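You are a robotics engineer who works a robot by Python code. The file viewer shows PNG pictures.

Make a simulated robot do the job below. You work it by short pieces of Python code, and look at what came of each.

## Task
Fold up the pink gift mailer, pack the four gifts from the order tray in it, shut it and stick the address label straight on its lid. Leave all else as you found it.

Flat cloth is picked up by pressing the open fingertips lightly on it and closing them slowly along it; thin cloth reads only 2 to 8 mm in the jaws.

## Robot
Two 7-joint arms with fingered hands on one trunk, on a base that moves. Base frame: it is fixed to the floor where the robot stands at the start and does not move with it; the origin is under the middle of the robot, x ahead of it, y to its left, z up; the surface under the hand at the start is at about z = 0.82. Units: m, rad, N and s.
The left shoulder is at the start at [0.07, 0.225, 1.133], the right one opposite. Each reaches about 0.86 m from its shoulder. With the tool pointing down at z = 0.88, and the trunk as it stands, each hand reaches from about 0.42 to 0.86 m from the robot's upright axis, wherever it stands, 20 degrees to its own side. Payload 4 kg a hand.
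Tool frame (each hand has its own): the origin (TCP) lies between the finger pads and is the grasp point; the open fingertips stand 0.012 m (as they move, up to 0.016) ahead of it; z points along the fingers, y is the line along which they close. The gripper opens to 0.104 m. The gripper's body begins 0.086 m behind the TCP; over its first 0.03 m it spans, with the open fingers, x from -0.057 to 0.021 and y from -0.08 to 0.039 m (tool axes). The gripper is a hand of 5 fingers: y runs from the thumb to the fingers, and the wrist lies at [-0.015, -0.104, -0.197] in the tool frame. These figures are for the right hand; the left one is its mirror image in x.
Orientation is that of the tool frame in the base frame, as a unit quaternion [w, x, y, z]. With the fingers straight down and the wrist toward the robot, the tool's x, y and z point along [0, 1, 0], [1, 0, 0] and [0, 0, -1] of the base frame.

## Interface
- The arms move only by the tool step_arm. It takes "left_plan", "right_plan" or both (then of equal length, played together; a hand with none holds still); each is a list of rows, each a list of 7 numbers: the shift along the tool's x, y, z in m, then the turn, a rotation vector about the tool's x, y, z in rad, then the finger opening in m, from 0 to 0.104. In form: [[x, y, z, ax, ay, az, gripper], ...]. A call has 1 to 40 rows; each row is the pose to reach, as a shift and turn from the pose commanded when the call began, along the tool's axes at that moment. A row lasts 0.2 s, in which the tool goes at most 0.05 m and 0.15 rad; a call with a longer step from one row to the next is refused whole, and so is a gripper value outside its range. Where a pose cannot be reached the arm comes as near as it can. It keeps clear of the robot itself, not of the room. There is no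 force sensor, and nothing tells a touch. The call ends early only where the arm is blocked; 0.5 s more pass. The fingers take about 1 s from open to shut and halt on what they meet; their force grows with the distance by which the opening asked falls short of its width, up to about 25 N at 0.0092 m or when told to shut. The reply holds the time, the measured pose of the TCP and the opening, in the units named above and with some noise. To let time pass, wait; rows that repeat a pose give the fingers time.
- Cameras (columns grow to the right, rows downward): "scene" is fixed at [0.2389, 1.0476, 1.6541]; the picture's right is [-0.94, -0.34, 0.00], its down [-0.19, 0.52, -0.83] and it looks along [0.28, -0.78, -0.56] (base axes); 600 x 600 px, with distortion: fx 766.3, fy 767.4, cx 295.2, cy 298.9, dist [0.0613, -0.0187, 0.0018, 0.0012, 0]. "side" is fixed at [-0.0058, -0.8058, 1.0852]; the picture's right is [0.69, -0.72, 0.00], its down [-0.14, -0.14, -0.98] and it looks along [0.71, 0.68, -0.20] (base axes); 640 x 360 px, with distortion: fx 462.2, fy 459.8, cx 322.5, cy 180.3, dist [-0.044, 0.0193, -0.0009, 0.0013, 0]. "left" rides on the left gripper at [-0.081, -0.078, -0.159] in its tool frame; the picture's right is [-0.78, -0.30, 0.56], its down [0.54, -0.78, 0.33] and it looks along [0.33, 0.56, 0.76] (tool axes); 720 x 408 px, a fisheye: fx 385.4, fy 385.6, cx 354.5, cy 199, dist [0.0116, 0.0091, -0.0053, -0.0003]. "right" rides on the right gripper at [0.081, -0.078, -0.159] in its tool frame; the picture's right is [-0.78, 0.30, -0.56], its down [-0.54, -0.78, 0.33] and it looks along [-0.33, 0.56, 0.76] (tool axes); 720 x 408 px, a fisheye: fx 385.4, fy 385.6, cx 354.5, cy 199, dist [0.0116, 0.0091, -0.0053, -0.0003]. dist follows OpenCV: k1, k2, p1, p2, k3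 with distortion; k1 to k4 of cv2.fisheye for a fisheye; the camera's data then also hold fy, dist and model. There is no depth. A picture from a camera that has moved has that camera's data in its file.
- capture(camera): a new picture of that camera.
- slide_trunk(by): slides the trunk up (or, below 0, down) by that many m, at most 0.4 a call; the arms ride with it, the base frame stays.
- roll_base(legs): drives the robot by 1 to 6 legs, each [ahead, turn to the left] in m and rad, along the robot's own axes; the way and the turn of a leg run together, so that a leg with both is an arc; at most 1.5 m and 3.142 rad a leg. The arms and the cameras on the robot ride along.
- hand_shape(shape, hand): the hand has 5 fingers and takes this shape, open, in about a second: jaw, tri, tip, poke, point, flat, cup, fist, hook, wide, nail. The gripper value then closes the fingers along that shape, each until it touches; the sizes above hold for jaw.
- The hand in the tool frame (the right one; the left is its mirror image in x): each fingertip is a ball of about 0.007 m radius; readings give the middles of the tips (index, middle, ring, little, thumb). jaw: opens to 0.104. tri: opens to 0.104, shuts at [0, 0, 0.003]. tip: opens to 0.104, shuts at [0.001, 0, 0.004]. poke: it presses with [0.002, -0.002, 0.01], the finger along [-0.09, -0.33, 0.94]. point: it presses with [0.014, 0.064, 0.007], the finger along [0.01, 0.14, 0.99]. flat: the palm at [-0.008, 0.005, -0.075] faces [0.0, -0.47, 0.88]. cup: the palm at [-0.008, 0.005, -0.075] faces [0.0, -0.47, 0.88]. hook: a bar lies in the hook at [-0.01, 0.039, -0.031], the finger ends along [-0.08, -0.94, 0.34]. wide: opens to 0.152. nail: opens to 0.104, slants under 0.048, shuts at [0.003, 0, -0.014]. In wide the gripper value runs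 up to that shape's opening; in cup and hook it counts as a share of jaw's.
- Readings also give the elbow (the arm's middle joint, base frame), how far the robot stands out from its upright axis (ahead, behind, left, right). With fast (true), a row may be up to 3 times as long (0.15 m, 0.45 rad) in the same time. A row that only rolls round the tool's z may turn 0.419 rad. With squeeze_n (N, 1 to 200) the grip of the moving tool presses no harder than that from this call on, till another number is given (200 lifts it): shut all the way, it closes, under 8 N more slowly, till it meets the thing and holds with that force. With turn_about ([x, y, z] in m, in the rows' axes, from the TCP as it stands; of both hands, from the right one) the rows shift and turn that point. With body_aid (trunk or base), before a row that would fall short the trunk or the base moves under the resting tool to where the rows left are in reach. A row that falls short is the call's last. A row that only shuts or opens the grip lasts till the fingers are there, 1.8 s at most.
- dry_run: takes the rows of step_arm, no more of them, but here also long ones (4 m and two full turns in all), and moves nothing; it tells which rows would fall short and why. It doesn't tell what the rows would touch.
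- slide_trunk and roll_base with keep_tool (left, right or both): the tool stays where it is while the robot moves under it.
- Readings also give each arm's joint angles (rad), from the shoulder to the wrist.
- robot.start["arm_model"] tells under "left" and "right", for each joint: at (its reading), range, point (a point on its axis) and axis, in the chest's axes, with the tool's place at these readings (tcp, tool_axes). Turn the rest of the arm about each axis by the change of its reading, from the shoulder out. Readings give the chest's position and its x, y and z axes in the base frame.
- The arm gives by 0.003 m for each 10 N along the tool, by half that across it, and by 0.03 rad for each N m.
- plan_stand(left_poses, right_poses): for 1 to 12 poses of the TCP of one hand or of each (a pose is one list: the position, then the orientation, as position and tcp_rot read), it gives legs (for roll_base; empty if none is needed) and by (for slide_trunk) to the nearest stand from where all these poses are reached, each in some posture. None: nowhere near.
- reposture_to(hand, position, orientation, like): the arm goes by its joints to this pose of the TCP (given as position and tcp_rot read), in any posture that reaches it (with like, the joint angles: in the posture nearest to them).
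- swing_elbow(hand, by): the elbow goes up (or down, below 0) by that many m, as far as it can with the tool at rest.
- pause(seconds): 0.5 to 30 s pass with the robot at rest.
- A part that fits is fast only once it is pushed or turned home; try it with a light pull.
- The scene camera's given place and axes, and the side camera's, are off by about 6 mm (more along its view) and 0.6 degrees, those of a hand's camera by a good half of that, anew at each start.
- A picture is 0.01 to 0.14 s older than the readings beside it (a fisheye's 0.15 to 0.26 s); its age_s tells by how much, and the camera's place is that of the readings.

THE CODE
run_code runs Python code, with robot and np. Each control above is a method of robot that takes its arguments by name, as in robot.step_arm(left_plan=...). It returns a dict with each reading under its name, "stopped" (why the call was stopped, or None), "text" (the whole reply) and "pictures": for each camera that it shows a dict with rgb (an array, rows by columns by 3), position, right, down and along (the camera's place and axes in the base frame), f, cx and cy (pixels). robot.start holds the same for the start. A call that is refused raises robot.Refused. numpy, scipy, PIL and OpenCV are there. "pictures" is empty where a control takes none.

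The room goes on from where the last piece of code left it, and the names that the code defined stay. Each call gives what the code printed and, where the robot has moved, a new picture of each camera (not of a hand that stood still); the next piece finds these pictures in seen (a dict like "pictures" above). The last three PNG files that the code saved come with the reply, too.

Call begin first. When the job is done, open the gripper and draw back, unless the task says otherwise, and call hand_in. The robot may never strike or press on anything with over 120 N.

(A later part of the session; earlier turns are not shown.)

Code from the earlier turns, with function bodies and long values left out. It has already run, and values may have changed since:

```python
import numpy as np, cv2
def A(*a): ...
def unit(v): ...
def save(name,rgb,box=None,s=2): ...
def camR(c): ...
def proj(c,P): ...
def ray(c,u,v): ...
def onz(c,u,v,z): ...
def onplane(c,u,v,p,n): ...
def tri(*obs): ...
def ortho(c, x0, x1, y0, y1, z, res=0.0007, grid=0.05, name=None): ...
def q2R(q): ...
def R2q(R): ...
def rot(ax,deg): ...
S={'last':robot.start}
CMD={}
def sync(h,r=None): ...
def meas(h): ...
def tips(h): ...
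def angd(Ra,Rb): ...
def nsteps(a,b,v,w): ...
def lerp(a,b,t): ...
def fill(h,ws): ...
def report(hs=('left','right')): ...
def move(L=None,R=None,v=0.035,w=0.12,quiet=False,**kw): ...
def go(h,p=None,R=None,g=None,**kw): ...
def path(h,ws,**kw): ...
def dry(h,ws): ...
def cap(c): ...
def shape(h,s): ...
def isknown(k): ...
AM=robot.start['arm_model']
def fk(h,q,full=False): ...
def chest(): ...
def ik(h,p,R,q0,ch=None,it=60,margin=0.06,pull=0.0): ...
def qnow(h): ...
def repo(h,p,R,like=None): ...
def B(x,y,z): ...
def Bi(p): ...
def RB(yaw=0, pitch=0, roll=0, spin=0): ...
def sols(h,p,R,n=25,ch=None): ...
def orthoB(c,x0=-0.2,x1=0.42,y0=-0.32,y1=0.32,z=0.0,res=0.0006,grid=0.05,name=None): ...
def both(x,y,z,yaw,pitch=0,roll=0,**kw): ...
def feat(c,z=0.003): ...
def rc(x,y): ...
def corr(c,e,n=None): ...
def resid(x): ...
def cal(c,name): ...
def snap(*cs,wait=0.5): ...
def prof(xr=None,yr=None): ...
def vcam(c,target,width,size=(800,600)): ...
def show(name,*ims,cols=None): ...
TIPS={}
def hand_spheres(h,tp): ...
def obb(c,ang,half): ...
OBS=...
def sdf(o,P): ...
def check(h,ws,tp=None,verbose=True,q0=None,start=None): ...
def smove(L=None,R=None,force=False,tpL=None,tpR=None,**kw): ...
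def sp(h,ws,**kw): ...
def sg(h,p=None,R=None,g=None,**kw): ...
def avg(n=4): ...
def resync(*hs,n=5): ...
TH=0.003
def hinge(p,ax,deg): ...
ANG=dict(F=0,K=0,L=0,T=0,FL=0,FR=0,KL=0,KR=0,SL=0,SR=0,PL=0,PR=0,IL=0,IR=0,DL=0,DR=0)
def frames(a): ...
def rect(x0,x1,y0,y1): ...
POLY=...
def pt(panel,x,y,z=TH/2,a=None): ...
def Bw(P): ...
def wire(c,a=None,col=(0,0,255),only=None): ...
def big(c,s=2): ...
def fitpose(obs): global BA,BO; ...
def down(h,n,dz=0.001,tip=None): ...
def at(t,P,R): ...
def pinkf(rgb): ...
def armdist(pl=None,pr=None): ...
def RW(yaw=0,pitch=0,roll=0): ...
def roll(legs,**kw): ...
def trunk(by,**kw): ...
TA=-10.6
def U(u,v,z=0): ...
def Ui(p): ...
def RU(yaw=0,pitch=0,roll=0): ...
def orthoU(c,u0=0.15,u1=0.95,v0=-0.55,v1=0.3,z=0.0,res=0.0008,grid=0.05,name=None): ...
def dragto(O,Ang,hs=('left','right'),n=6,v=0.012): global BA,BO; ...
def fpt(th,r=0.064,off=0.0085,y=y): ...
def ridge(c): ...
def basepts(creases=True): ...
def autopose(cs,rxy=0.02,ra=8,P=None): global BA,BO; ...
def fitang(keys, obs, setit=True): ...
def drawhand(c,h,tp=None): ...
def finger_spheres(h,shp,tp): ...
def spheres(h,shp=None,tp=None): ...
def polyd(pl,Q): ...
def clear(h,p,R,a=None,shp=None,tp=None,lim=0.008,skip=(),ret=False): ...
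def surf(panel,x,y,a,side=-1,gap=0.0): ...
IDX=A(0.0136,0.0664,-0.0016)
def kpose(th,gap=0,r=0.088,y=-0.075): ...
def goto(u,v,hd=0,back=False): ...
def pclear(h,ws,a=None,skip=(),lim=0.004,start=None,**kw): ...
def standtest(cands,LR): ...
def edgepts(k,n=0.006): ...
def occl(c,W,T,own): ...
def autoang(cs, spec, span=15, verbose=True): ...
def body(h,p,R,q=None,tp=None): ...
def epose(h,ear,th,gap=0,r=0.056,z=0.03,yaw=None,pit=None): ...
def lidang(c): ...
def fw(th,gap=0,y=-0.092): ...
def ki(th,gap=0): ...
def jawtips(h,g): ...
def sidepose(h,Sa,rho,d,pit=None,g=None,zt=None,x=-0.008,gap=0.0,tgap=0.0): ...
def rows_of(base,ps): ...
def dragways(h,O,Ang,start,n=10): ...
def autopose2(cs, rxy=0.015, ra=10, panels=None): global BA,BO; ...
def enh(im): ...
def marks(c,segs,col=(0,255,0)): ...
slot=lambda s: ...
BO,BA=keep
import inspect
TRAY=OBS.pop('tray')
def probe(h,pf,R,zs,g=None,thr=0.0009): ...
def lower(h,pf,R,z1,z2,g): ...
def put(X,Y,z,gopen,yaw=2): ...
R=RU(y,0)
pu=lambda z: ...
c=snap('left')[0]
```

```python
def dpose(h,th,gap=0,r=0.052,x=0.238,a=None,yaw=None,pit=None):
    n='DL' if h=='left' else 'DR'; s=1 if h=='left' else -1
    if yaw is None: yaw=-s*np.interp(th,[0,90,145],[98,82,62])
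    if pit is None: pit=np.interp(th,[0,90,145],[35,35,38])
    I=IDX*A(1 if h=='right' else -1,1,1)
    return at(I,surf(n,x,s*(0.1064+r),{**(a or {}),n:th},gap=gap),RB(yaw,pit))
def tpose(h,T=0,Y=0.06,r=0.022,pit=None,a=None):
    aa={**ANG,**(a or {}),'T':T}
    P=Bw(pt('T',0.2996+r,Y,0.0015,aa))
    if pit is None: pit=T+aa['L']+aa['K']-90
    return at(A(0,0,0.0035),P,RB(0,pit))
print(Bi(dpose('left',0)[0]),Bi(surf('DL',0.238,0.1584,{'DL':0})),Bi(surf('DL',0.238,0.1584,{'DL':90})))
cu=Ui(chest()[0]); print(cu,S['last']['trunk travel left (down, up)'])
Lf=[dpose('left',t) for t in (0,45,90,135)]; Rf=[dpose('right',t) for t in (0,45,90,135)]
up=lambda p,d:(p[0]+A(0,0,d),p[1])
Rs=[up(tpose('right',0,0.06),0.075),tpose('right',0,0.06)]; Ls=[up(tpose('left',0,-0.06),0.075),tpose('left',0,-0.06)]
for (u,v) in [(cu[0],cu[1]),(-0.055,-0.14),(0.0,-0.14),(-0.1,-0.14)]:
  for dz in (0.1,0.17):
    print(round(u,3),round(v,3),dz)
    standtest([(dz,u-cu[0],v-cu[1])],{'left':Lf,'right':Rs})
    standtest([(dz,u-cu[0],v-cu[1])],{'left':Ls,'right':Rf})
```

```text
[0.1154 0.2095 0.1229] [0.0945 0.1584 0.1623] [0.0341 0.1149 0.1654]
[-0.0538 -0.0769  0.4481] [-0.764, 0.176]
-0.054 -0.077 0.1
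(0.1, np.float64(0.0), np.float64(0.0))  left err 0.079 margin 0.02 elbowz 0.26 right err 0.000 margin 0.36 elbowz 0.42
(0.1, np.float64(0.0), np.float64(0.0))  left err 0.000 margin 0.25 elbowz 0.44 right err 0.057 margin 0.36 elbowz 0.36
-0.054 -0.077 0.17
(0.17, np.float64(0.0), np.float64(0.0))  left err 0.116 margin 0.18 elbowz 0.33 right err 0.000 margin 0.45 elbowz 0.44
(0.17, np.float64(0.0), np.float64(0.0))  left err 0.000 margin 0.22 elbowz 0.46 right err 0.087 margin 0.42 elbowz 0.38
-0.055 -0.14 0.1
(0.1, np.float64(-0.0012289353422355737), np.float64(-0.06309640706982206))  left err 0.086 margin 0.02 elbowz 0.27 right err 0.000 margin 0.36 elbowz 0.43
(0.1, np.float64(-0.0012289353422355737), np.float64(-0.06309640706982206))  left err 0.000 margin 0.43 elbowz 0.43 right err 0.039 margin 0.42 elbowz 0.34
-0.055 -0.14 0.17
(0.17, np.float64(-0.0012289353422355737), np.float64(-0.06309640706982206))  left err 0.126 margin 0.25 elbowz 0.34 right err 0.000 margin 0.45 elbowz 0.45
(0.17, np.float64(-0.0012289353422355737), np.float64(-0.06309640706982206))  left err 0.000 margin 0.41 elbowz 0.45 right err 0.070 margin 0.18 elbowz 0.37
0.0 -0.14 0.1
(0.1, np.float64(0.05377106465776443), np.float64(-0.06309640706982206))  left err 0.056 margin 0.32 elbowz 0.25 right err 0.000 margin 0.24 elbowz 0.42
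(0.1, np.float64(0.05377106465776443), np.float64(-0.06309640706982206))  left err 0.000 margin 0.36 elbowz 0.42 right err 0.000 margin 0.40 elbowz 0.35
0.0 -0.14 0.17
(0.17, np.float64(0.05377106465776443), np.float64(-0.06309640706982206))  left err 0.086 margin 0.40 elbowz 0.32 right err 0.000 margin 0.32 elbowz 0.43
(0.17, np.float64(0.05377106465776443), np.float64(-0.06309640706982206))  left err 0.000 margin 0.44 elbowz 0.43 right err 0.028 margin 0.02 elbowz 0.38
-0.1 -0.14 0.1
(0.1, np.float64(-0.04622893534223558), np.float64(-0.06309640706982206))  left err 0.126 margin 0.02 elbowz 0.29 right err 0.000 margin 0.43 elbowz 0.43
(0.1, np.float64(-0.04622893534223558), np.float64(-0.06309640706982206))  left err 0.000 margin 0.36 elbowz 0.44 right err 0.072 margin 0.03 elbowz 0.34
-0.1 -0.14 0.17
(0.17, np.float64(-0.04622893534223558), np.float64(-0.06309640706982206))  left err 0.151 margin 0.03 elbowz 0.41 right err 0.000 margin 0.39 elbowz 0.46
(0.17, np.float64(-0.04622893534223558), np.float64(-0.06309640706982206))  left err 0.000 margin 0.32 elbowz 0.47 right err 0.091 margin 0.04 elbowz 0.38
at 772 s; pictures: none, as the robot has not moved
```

```python
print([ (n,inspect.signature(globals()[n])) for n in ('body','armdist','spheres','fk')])
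def chest_at(u,v,dz,hd=None):
    c,C=chest(); cu=Ui(c)
    if hd is not None: C=rot('z',TA+hd)
    return (U(u,v,cu[2]+dz),C)
def ikm(h,p,R,ch,q=None):
    q,e,pts=ik(h,p,R,qnow(h) if q is None else q,ch,pull=0.2,margin=0.02); rg=A(AM[h]['range'])
    return q,e,np.min(np.minimum(q-rg[:,0],rg[:,1]-q))
ch=chest_at(0.0,-0.13,0.06,-3)
for th in (0,45,90,135):
  for yaw in (-45,-60,-75,-90):
    s=''
    for pit in (5,15,25,35):
        p,R=dpose('left',th,yaw=yaw,pit=pit,x=0.25)
        q,e,m=ikm('left',p,R,ch)
        s+=' | p%d e%.3f m%.2f'%(pit,e,m)
    print(th,yaw,s)
print(ikm('right',*Rs[0],ch)[1:],ikm('right',*Rs[1],ch)[1:],ikm('left',*Ls[0],ch)[1:],ikm('left',*Ls[1],ch)[1:])
```

```text
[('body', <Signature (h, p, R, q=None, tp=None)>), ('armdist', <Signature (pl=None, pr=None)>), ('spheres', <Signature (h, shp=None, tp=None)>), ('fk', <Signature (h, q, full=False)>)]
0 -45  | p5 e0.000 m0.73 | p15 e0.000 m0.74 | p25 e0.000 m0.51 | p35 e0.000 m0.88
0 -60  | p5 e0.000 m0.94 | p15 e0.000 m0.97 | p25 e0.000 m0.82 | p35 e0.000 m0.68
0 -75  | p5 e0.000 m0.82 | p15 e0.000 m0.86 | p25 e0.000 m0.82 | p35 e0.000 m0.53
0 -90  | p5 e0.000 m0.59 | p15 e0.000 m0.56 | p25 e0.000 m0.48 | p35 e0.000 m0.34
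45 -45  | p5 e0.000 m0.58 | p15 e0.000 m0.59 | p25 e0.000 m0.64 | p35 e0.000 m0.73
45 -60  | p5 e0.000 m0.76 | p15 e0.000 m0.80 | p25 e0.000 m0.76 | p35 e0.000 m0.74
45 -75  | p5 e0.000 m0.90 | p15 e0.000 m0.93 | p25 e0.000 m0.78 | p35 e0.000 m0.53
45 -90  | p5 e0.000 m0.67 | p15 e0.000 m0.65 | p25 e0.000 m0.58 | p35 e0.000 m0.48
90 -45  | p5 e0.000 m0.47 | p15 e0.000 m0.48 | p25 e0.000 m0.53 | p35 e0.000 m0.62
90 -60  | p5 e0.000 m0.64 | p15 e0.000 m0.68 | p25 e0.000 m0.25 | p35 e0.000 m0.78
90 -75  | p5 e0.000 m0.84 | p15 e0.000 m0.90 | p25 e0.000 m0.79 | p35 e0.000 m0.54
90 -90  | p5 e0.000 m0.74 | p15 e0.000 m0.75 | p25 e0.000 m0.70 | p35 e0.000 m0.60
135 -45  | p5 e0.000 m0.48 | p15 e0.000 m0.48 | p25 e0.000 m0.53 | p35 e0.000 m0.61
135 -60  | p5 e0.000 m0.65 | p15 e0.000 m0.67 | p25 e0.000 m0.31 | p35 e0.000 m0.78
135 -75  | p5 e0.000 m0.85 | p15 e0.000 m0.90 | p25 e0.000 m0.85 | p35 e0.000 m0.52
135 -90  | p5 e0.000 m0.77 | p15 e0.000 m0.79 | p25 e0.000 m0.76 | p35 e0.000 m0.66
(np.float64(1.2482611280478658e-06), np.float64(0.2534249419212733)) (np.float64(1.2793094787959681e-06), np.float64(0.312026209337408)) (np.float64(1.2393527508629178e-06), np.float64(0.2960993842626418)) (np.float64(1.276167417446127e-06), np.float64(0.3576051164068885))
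at 772 s; pictures: none, as the robot has not moved
```

```python
sp('left',[(B(-0.05,0.08,0.17),RB(0,5),0.06),(U(0.40,0.14,0.2),RU(0,15),0.06)],squeeze_n=200)
trunk(0.16)
sg('right',U(0.42,-0.38,0.34),RU(5,15),0.06)
goto(0.003,-0.13,-3)
print(Ui(meas('left')[0]),Ui(meas('right')[0]))
```

```text
left at [0.4201 0.0637 1.0226] err [ 1.1727 -0.3304  1.6   ] mm 0.7 deg gap 0.0604 q [ 0.54  1.03 -0.79  2.46  0.32 -1.41  1.12]
None [-0.0673, -0.0657, 1.4292] {}
right at [ 0.3429 -0.4513  1.1618] err [-0.0313 -0.525   0.8   ] mm 0.2 deg gap 0.0623 q [ 0.53  1.48 -0.91  2.33  0.4  -0.84  1.21]
None [-0.0197, -0.1293, -0.234] {}
[ 0.0053 -0.1326  0.6076]
[0.4724 0.0535 0.3603] [ 0.4568 -0.4652  0.3398]
at 784 s; pictures: scene, right, left, side
```

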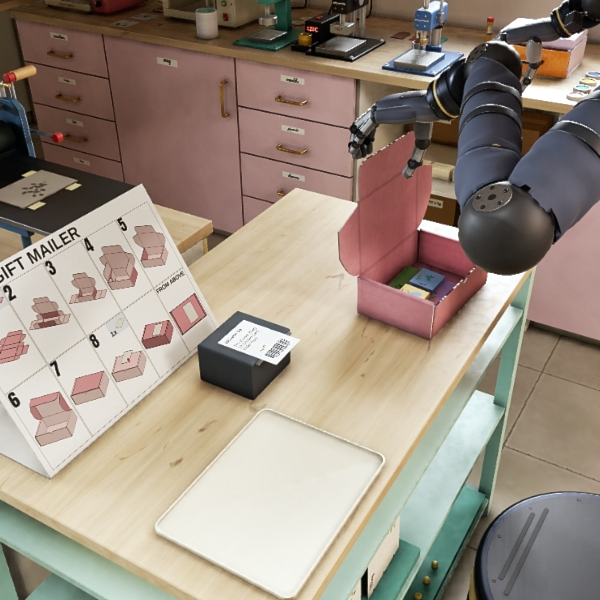

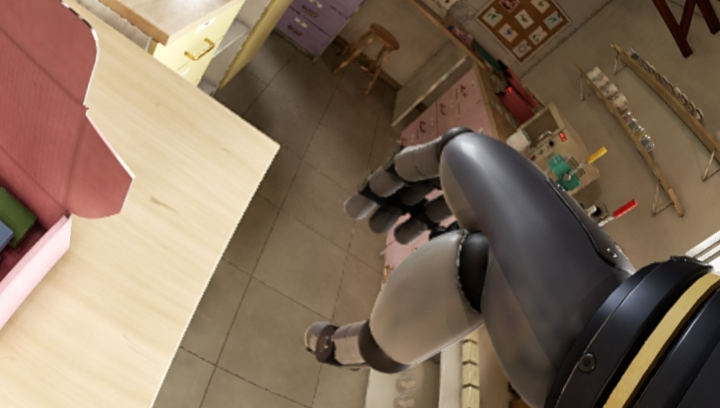

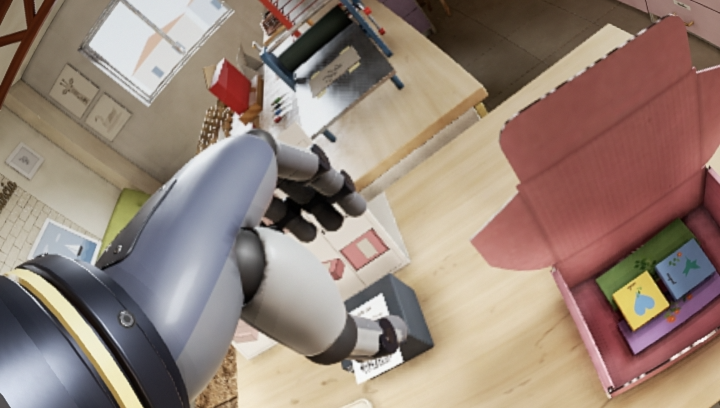

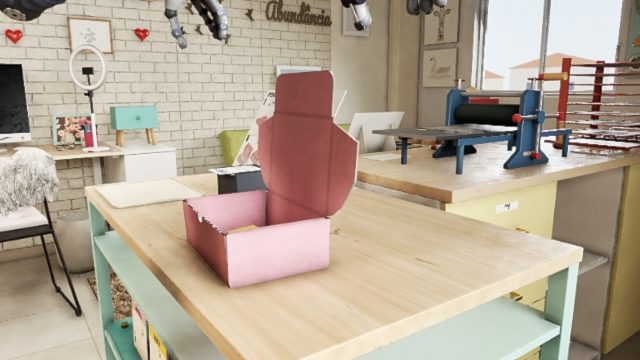

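```python
sg('left',B(0.0,0.30,0.34),RB(-45,20),0.104)
shape('left','point')
trunk(-0.10)
c,cr,cs,cd=snap('left','right','scene','side')
autopose2([c,cr,cs],0.005,1.5,panels=['base','F','SL','SR','K'])
autoang([c,cr,cs,cd],[(['K','L'],['L','T','DL','DR','K']),(['T'],['T'])],5)
show('a.png',wire(c,ANG),wire(cr,ANG)); show('b.png',wire(cs,ANG)); print(S['last']['left_fingertips'])
```

```text
left at [0.5155 0.0616 1.1623] err [-0.5013  0.889   1.3   ] mm 0.3 deg gap 0.0986 q [ 0.49  1.49 -0.82  1.94  2.2  -0.46 -0.98]
None [-0.02, -0.1303, 1.3284] {}
pose moved [-2.2  1.5] mm 0.3 deg score 5.01 (median 4.27) u,v [ 0.4635 -0.1421] rel table -5.5
{'K': 85.8, 'L': -0.2} score 1.11 (median 0.81)
{'T': -0.8} score 1.11 (median 1.04)
[[-0.0131, 0.0636, 0.0004], [0.0105, -0.0072, -0.0571], [0.0251, -0.0102, -0.0618], [0.0377, -0.0089, -0.0666], [-0.0182, 0.0307, -0.0272]]
at 790 s; pictures: scene, right, left, side, a.png, b.png
```

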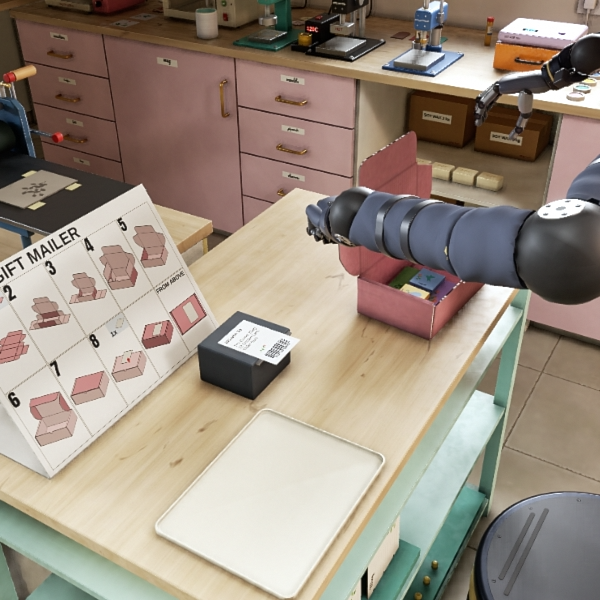

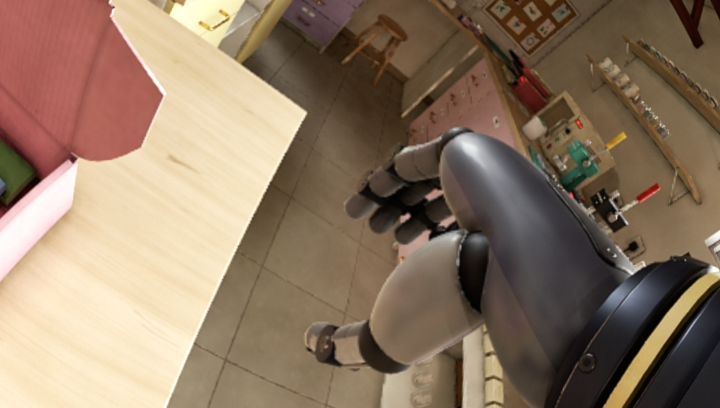

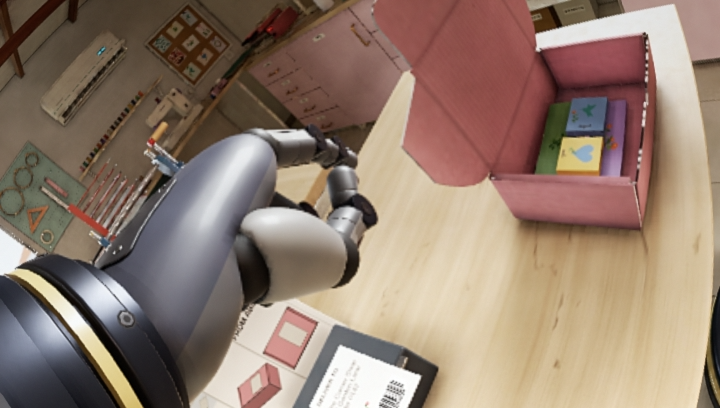

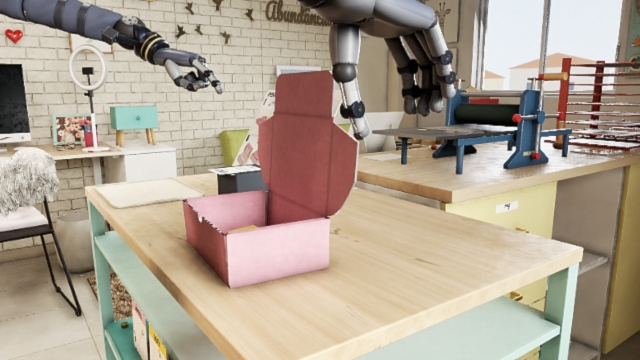

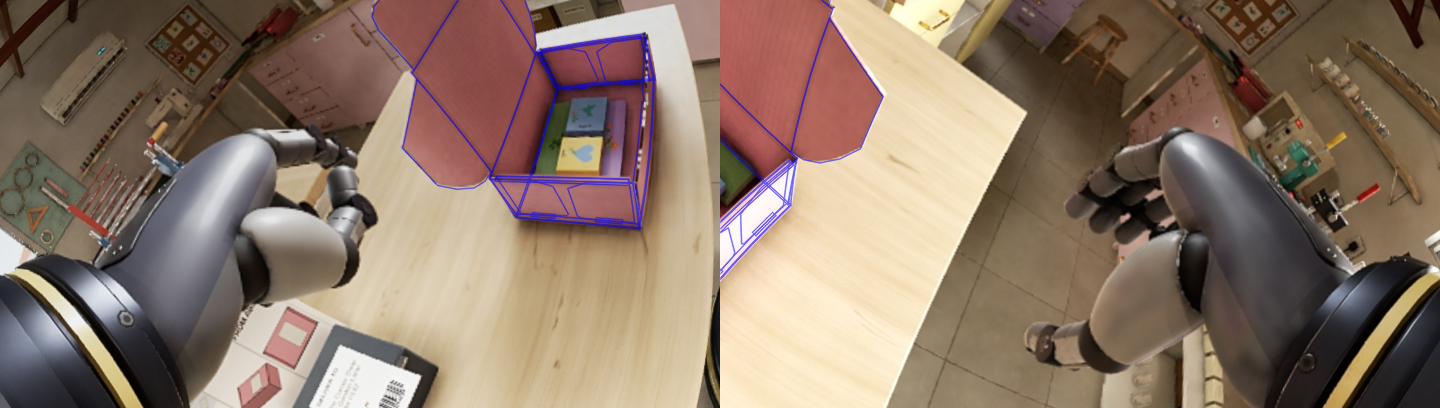

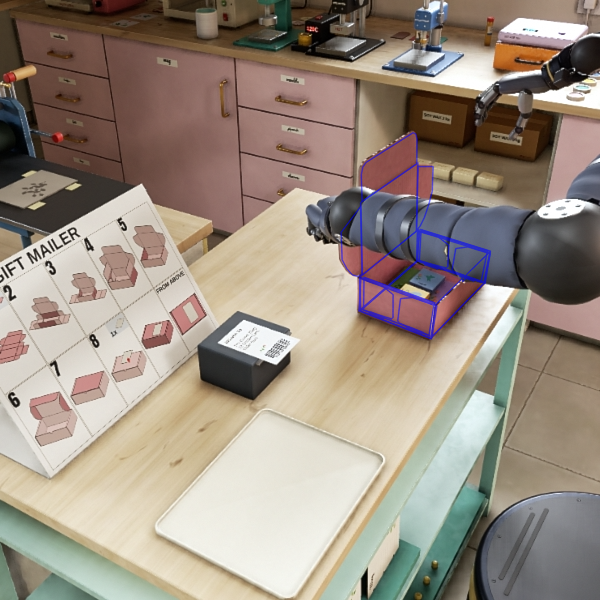

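```python
def ptip(h):
    t=[]
    for i in range(3):
        S['last']=robot.pause(seconds=0.5); t.append(A(S['last'][h+'_fingertips'])[0])
    return np.mean(t,0)
PI={'left':ptip('left')}; print(PI)
def dpose(h,th,gap=0,r=0.052,x=0.245,a=None,yaw=None,pit=None):
    n='DL' if h=='left' else 'DR'; s=1 if h=='left' else -1
    if yaw is None: yaw=-s*np.interp(th,[0,45,90,145],[88,85,78,65])
    if pit is None: pit=np.interp(th,[0,90,145],[25,27,32])
    return at(PI[h],surf(n,x,s*(0.1064+r),{**(a or {}),n:th},gap=gap),RB(yaw,pit))
Rs=tpose('right',0,0.055)
for th in (0,20,45,70,90,110,135):
    p,R=dpose('left',th)
    print(th,np.round(Bi(p),3),clear('left',p,R,{**ANG,'DL':th}),'armdist',armdist((p,R),Rs), np.round(ikm('left',p,R,None)[1:],3))
print(clear('right',*Rs,ANG,tp=jawtips('right',0.003)), np.round(ikm('right',*Rs,None)[1:],3))
```

```text
{'left': array([-0.0131,  0.0636,  0.0004])}
0 [0.109 0.217 0.142] [(-1.8, 'DL', 'f0dip')] armdist (0.113, 'tip0', 'tip0') [0.    0.489]
20 [0.089 0.216 0.143] [(-0.0, 'DL', 'tip0')] armdist (0.118, 'tip0', 'tip0') [0.    0.547]
45 [0.067 0.207 0.144] [(-0.0, 'DL', 'tip0')] armdist (0.108, 'tip0', 'tip4') [0.    0.631]
70 [0.047 0.191 0.145] [(-0.0, 'DL', 'tip0')] armdist (0.094, 'tip_f0dip', 'tip4') [0.    0.768]
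90 [0.038 0.173 0.145] [(-0.0, 'DL', 'tip0')] armdist (0.081, 'tip_f0dip', 'tip4') [0.    0.877]
110 [0.034 0.154 0.143] [(-0.0, 'DL', 'tip0')] armdist (0.07, 'tip_f0b', 'tip4') [0.    0.935]
135 [0.038 0.131 0.14 ] [(-0.0, 'DL', 'tip0')] armdist (0.055, 'f0pip', 'tip4') [0.    0.886]
[(-0.3, 'T', 'tip0')] [0.    0.328]
at 791 s; pictures: scene, side
```

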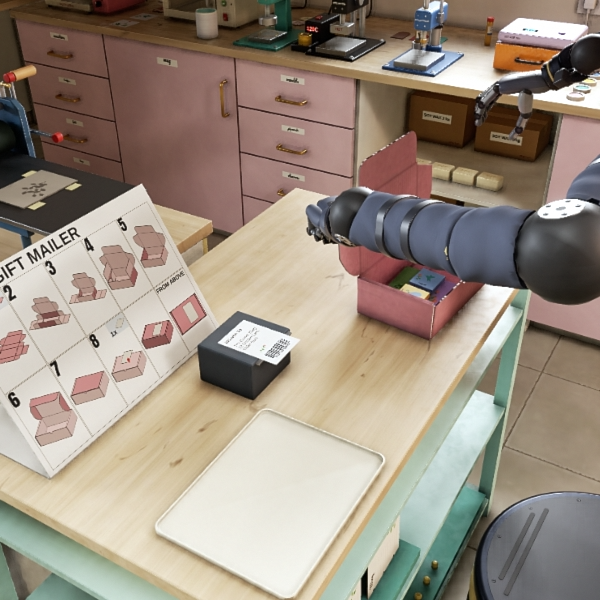

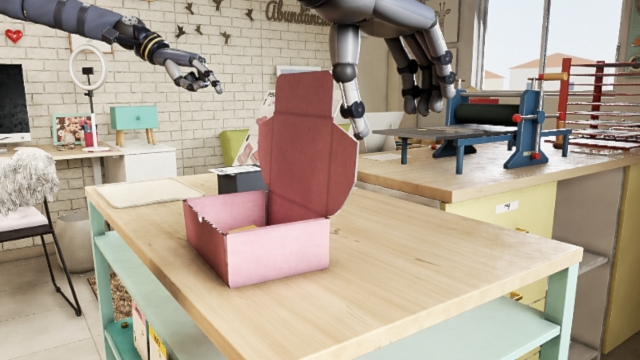

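```python
resync('left','right',n=1)
p0=dpose('left',0,gap=0.015,r=0.10); p1=dpose('left',0,gap=0.012)
wl=[(p0[0]+A(0,0,0.03),p0[1],0.104),(*p0,0.104),(*p1,0.104)]
print(pclear('left',wl,a=ANG))
sp('left',wl)
wr=[(B(0.03,-0.28,0.335),RB(0,8),0.05),(Rs[0]+A(0,0,0.085),Rs[1],0.05),(Rs[0]+A(0,0,0.0),Rs[1],0.05)]
d=pclear('right',wr,a=ANG); print(d); assert d>3
sp('right',wr,v=0.03)
c,cr,cs,cd=snap('left','right','scene','side')
show('a.png',wire(c,ANG),wire(cr,ANG))
```

```text
left at [0.5167 0.0605 1.0616] err [-0.1 -0.8 -1.8] mm 0.3 deg gap 0.0959 q [ 0.51  1.49 -0.84  1.94  2.19 -0.46 -0.98]
right at [ 0.363  -0.5406  1.0603] err [-0.4  1.4 -1.3] mm 0.2 deg gap 0.0605 q [ 0.55  1.48 -0.92  2.33  0.4  -0.83  1.21]
9
left at [ 0.6059 -0.0474  0.964 ] err [0.3722 2.8871 1.5658] mm 0.2 deg gap 0.0959 q [ 0.94  0.6  -0.91  0.76  2.12 -1.45 -1.73]
9
right at [ 0.5375 -0.1995  1.0706] err [ 1.183  -0.9617  0.2131] mm 0.2 deg gap 0.0498 q [ 1.3   0.13 -1.4   1.55  0.73 -1.6   1.38]
at 799 s; pictures: scene, right, left, side, a.png
```

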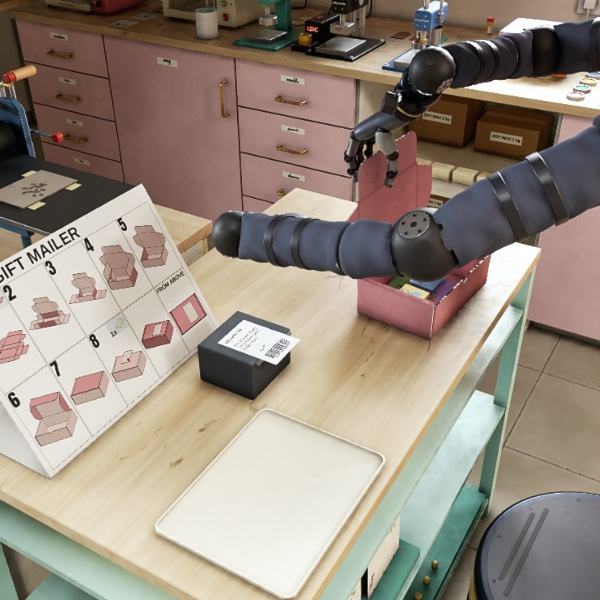

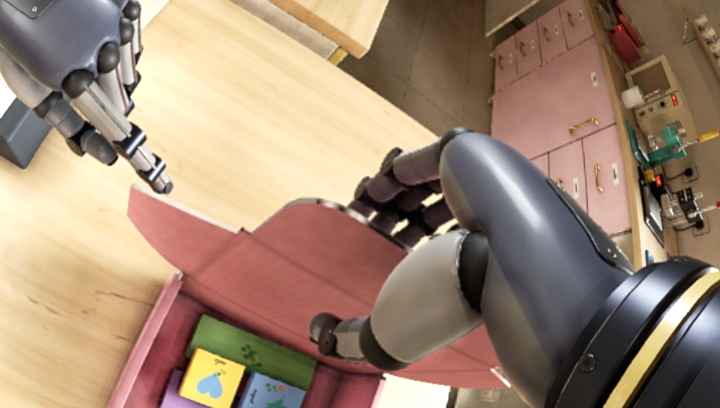

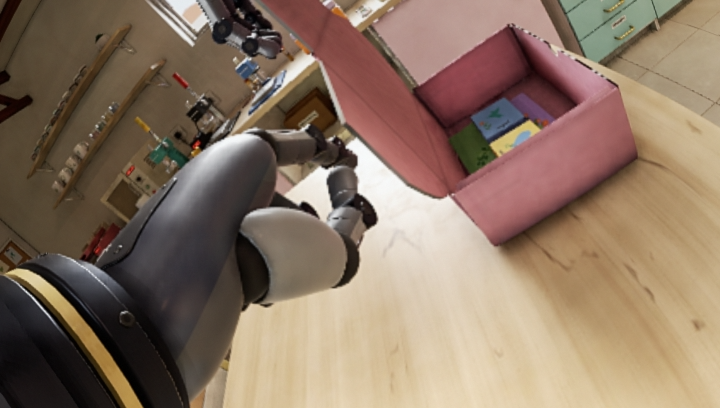

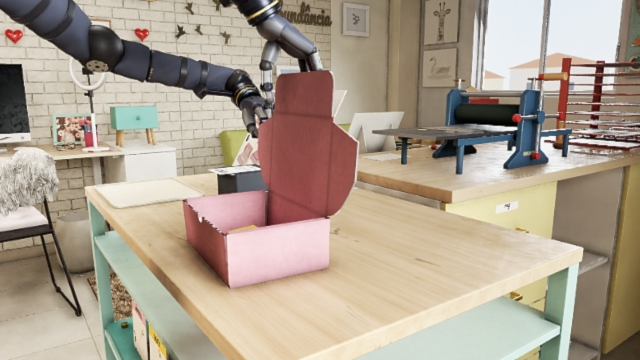

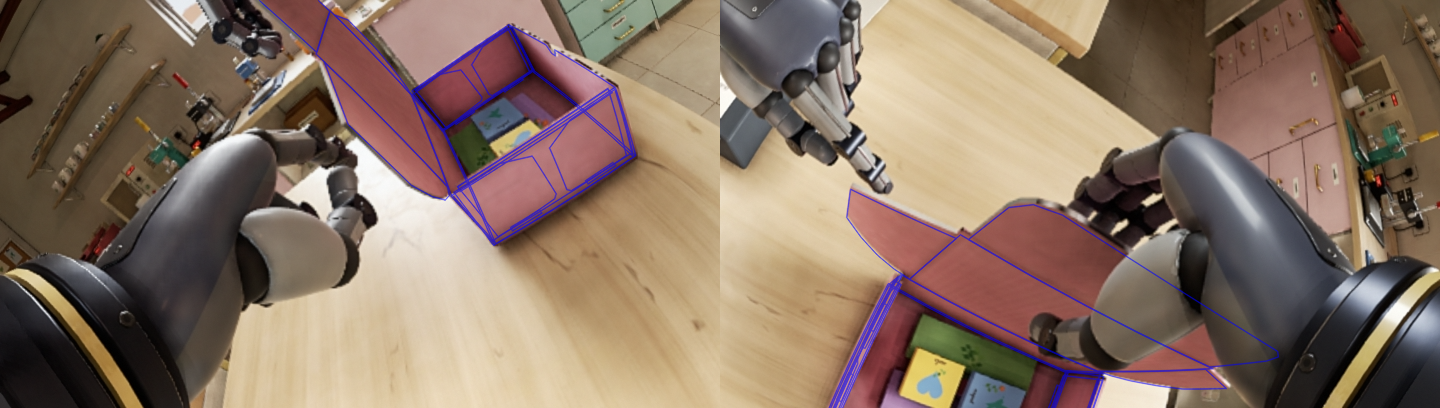

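```python
go('right',None,None,0.015)
go('right',None,None,0.0,squeeze_n=200)
print(Bi(tips('right')))
ws=[(*dpose('left',t),0.104) for t in (0,10,20,30,40,50,60,70)]
sp('left',ws,v=0.008,w=0.06)
c,cr,cs,cd=snap('left','right','scene','side')
ANG['DL']=70
autopose2([c,cr],0.008,4,panels=['base','F','SL','SR','K'])
autoang([c,cr,cd],[(['L'],['L','DR']),(['DL'],['DL'])],15)
show('a.png',wire(c,ANG),wire(cr,ANG))
```

```text
right at [ 0.537  -0.2     1.0707] err [ 0.683  -1.4617  0.3131] mm 0.3 deg gap 0.0143 q [ 1.3   0.13 -1.4   1.55  0.73 -1.6   1.38]
right at [ 0.5368 -0.2005  1.0702] err [ 0.483  -1.9617 -0.1869] mm 0.3 deg gap 0.0002 q [ 1.3   0.13 -1.4   1.55  0.73 -1.6   1.38]
[[0.1024 0.0568 0.2446]
 [0.1018 0.0423 0.2462]
 [0.1012 0.0257 0.2484]
 [0.101  0.0114 0.261 ]
 [0.0894 0.0535 0.2463]]
left at [ 0.5284 -0.055   0.9664] err [0.4369 0.0074 0.4269] mm 0.3 deg gap 0.0959 q [ 0.65  0.86 -0.86  1.37  2.18 -1.1  -1.52]
pose moved [-10.9   5. ] mm -2.0 deg score 3.38 (median 1.48) u,v [ 0.4532 -0.1361] rel table -7.5
{'L': -0.9} score 1.20 (median 0.94)
{'DL': 69.7} score 2.28 (median 2.05)
at 806 s; pictures: scene, right, left, side, a.png
```

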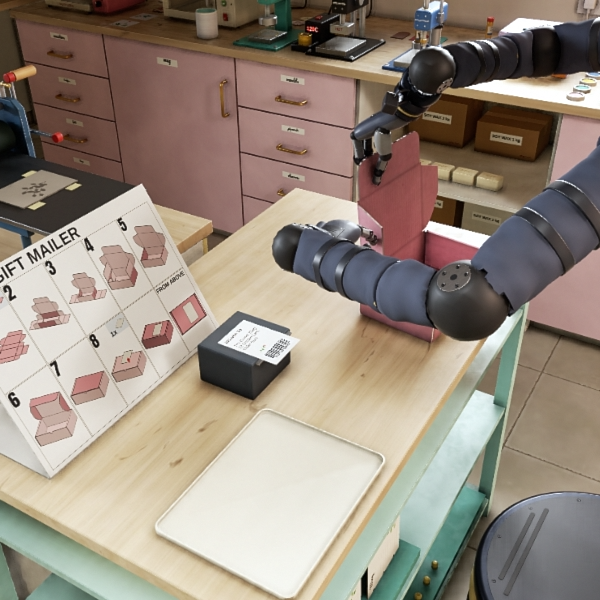

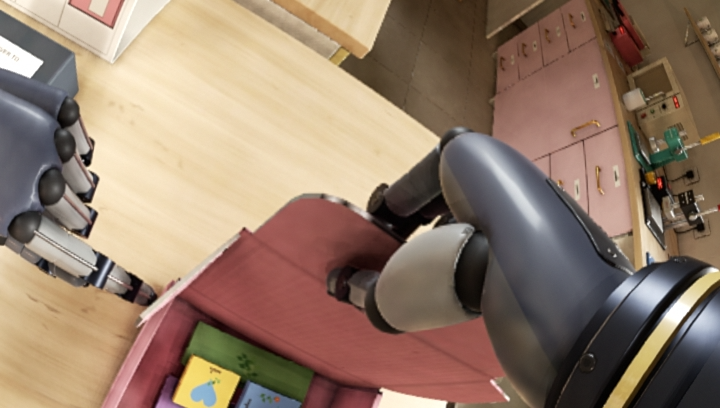

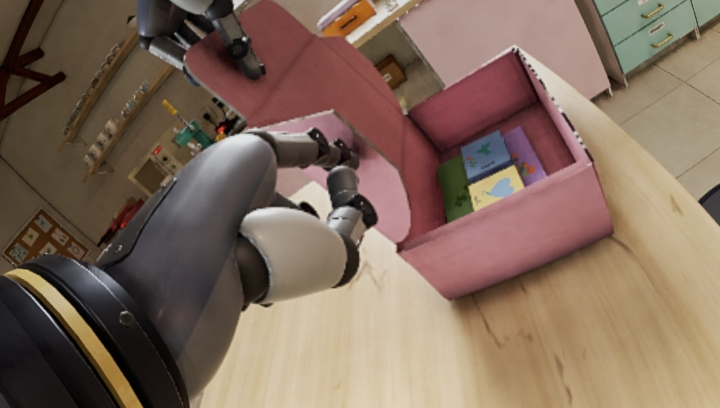

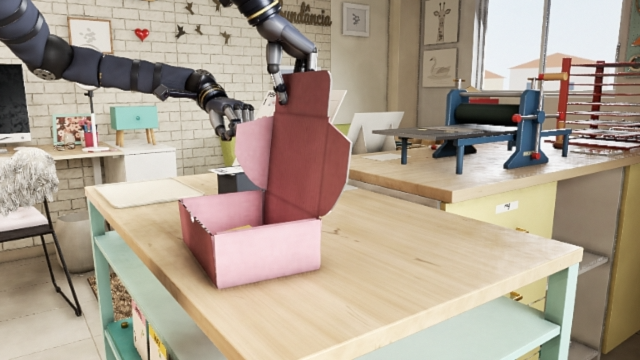

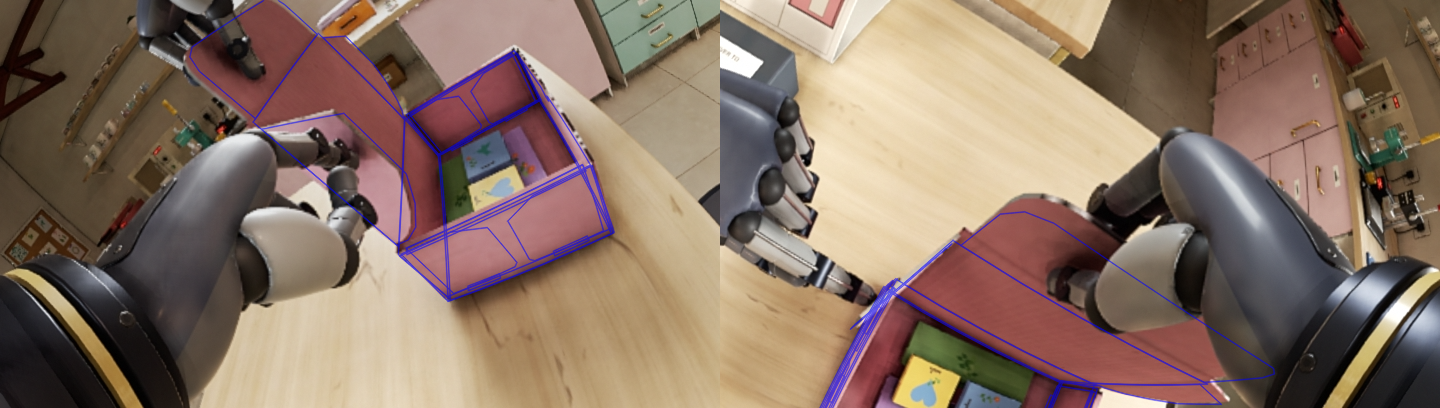

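```python
autoang([c,cr,cs,cd],[(['L','T'],['L','T','DR'])],10)
autoang([c,cr,cd],[(['DL'],['DL'])],15)
show('a.png',wire(c,ANG),wire(cr,ANG)); show('b.png',big(wire(cd,ANG)) if False else cv2.resize(wire(cd,ANG)[40:320,150:400],None,fx=3,fy=3))
print(Bi(tips('left')[0]),Bi(surf('DL',0.245,0.1584,ANG)))
```

```text
{'L': -2.4, 'T': -1.6} score 1.30 (median 0.97)
{'DL': 72.4} score 2.50 (median 2.11)
[0.0495 0.1307 0.1732] [0.0461 0.1302 0.1746]
at 806 s; pictures: a.png, b.png
```

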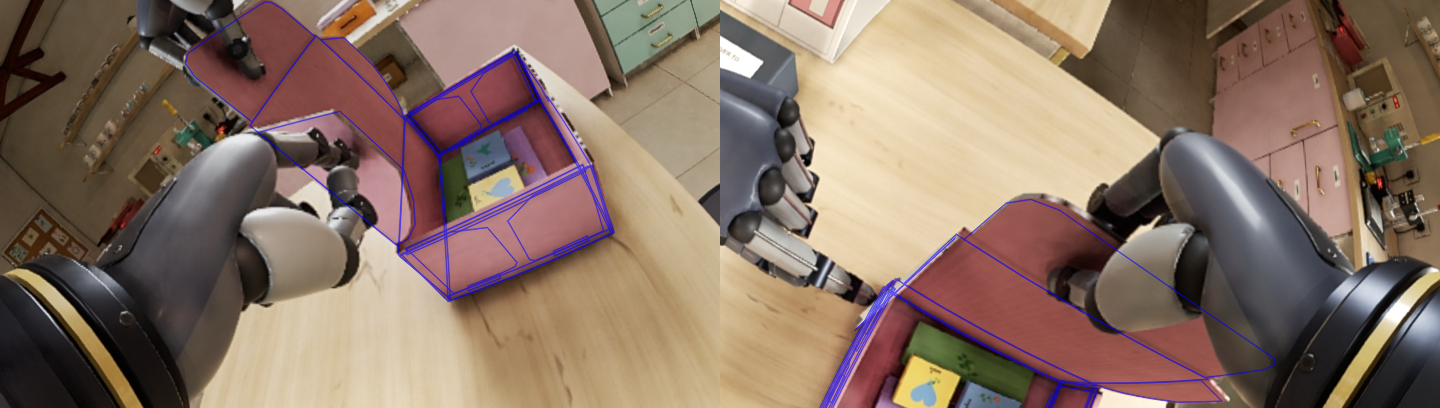

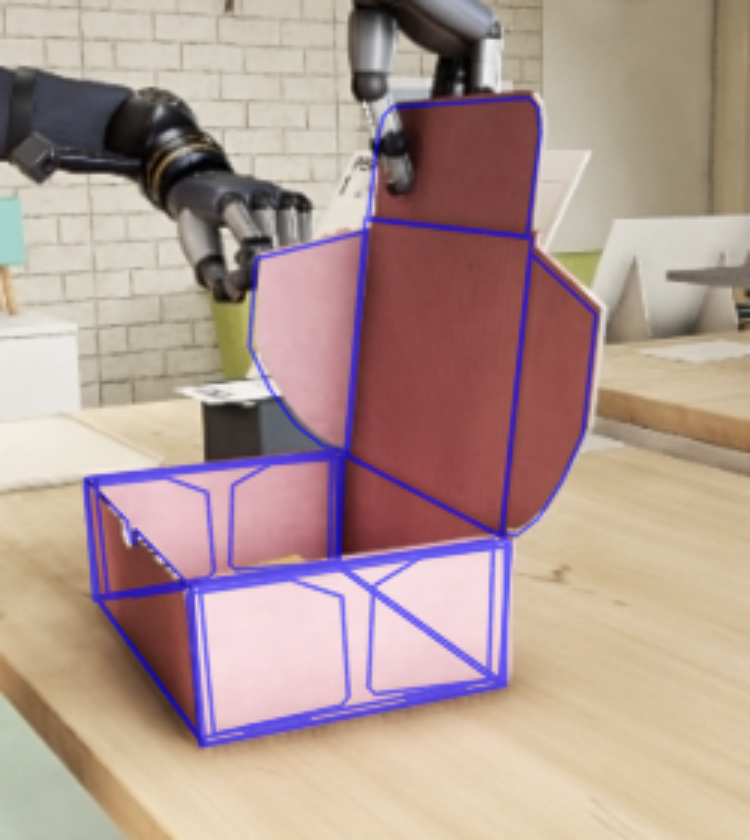

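```python
ANG['L']=-3.0
ws=[(*dpose('left',t),0.104) for t in (80,90,100,110,118,124)]
sp('left',ws,v=0.008,w=0.06)
c,cr=snap('left','right'); ANG['DL']=124
autopose2([c,cr],0.008,4,panels=['base','F','SL','SR','K'])
autoang([c,cr],[(['L','T'],['L','T','DR']),(['DL'],['DL'])],10)
w1=np.hstack([wire(c,ANG),wire(cr,ANG)])
ws=[(*dpose('left',t),0.104) for t in (115,105,95,85,75,68)]
sp('left',ws,v=0.01,w=0.08)
c,cr=snap('left','right'); ANG['DL']=85
autopose2([c,cr],0.008,4,panels=['base','F','SL','SR','K'])
autoang([c,cr],[(['L','T'],['L','T','DR']),(['DL'],['DL'])],12)
show('a.png',w1,np.hstack([wire(c,ANG),wire(cr,ANG)]),cols=1)
```

```text
left at [ 0.5038 -0.0948  0.9643] err [ 1.9063  0.9096 -0.2173] mm 0.2 deg gap 0.0002 q [ 0.52  0.89 -0.83  1.58  2.15 -0.8  -1.4 ]
pose moved [5.3 1.6] mm -2.9 deg score 3.06 (median 1.91) u,v [ 0.4587 -0.1352] rel table -10.5
{'L': -1.6, 'T': 0.1} score 1.13 (median 0.75)
{'DL': 121.8} score 1.98 (median 1.85)
left at [ 0.5435 -0.0577  0.9672] err [ 0.7867 -1.4454  0.3616] mm 0.1 deg gap 0.0002 q [ 0.74  0.78 -0.87  1.21  2.17 -1.25 -1.59]
pose moved [1.6 6. ] mm -1.0 deg score 3.49 (median 2.37) u,v [ 0.4613 -0.1295] rel table -11.5
{'L': 2.3, 'T': -7.0} score 1.20 (median 0.76)
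{'DL': 78.2} score 1.71 (median 1.51)
at 811 s; pictures: scene, left, side, a.png
```

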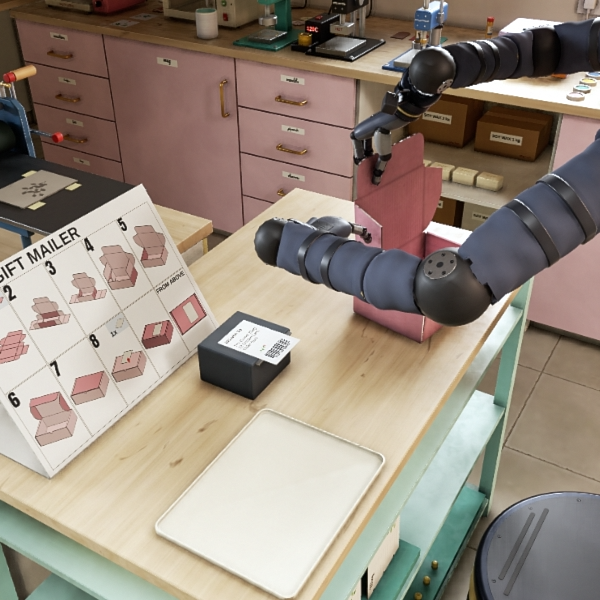

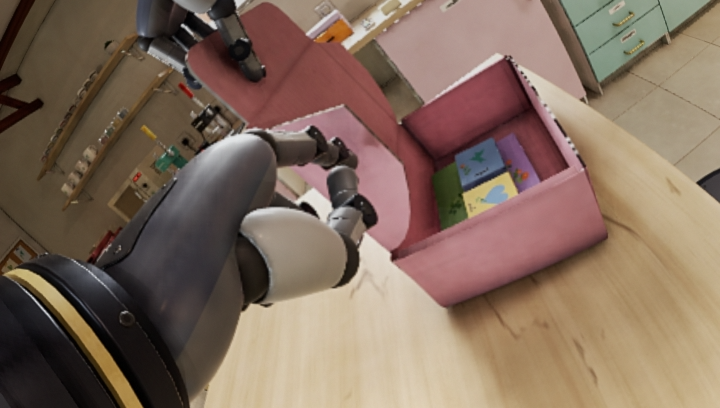

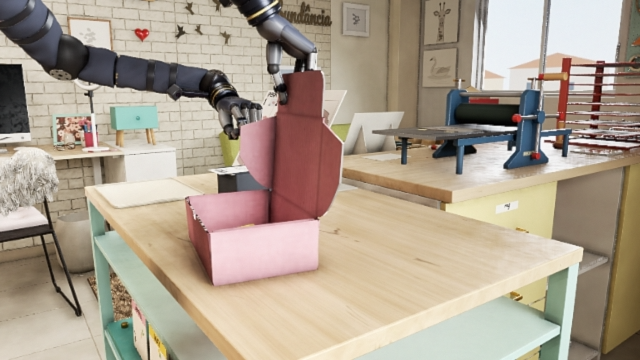

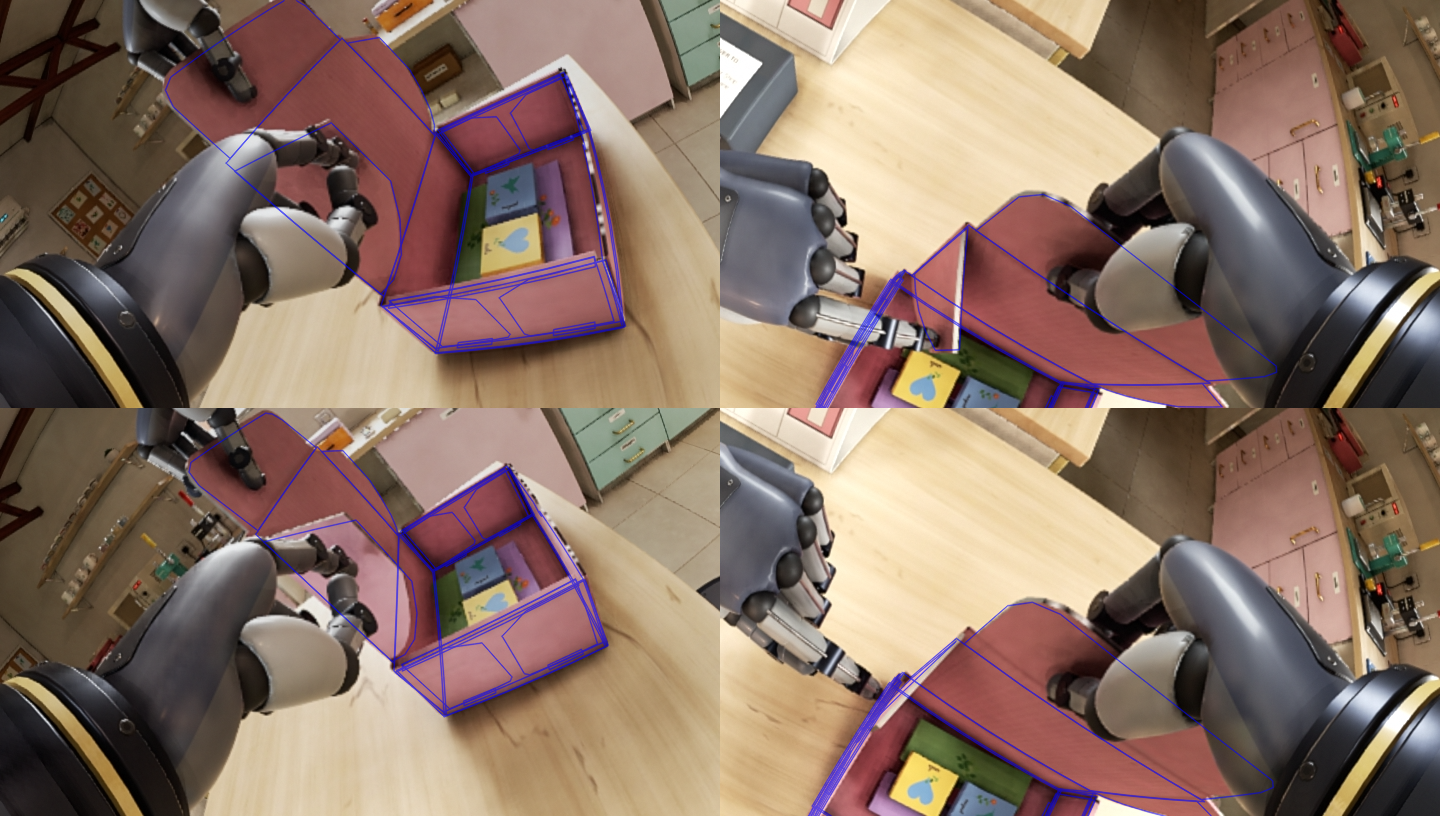

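```python
go('left',CMD['left'][0]+rot('z',BA)@A(0,0.008,0),quiet=True)
go('right',None,None,0.012); go('right',None,None,0.04)
def fitall(cams=('left','right','scene','side'),rxy=0.008,ra=3,spec=None,span=10,pic=True):
    cs_=snap(*cams); hand=[c for c,n in zip(cs_,cams) if n in('left','right')]
    autopose2([c for c,n in zip(cs_,cams) if n!='side'],rxy,ra,panels=['base','F','SL','SR','K'])
    autoang(cs_,spec or [(['L','T'],['L','T']),(['DL'],['DL']),(['DR'],['DR'])],span)
    if pic:
        show('a.png',*[wire(c,ANG) for c in hand],cols=1)
    return cs_
ANG['T']=-2; ANG['L']=0
c,cr,cs,cd=fitall()
show('b.png',cv2.resize(wire(cd,ANG)[40:320,150:400],None,fx=3,fy=3))
```

```text
right at [ 0.537  -0.2004  1.0706] err [ 0.683  -1.8617  0.2131] mm 0.4 deg gap 0.012 q [ 1.3   0.13 -1.4   1.55  0.73 -1.6   1.38]
right at [ 0.5369 -0.2003  1.0705] err [ 0.583  -1.7617  0.1131] mm 0.4 deg gap 0.0395 q [ 1.3   0.13 -1.4   1.55  0.73 -1.6   1.38]
pose moved [ 0.3 -0.4] mm 0.2 deg score 5.85 (median 4.49) u,v [ 0.4615 -0.13  ] rel table -11.2
{'L': 1.5, 'T': -4.2} score 1.31 (median 0.91)
{'DL': 82.9} score 2.13 (median 1.98)
{'DR': 1.2} score 1.61 (median 1.23)
at 814 s; pictures: scene, right, left, side, a.png, b.png
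```

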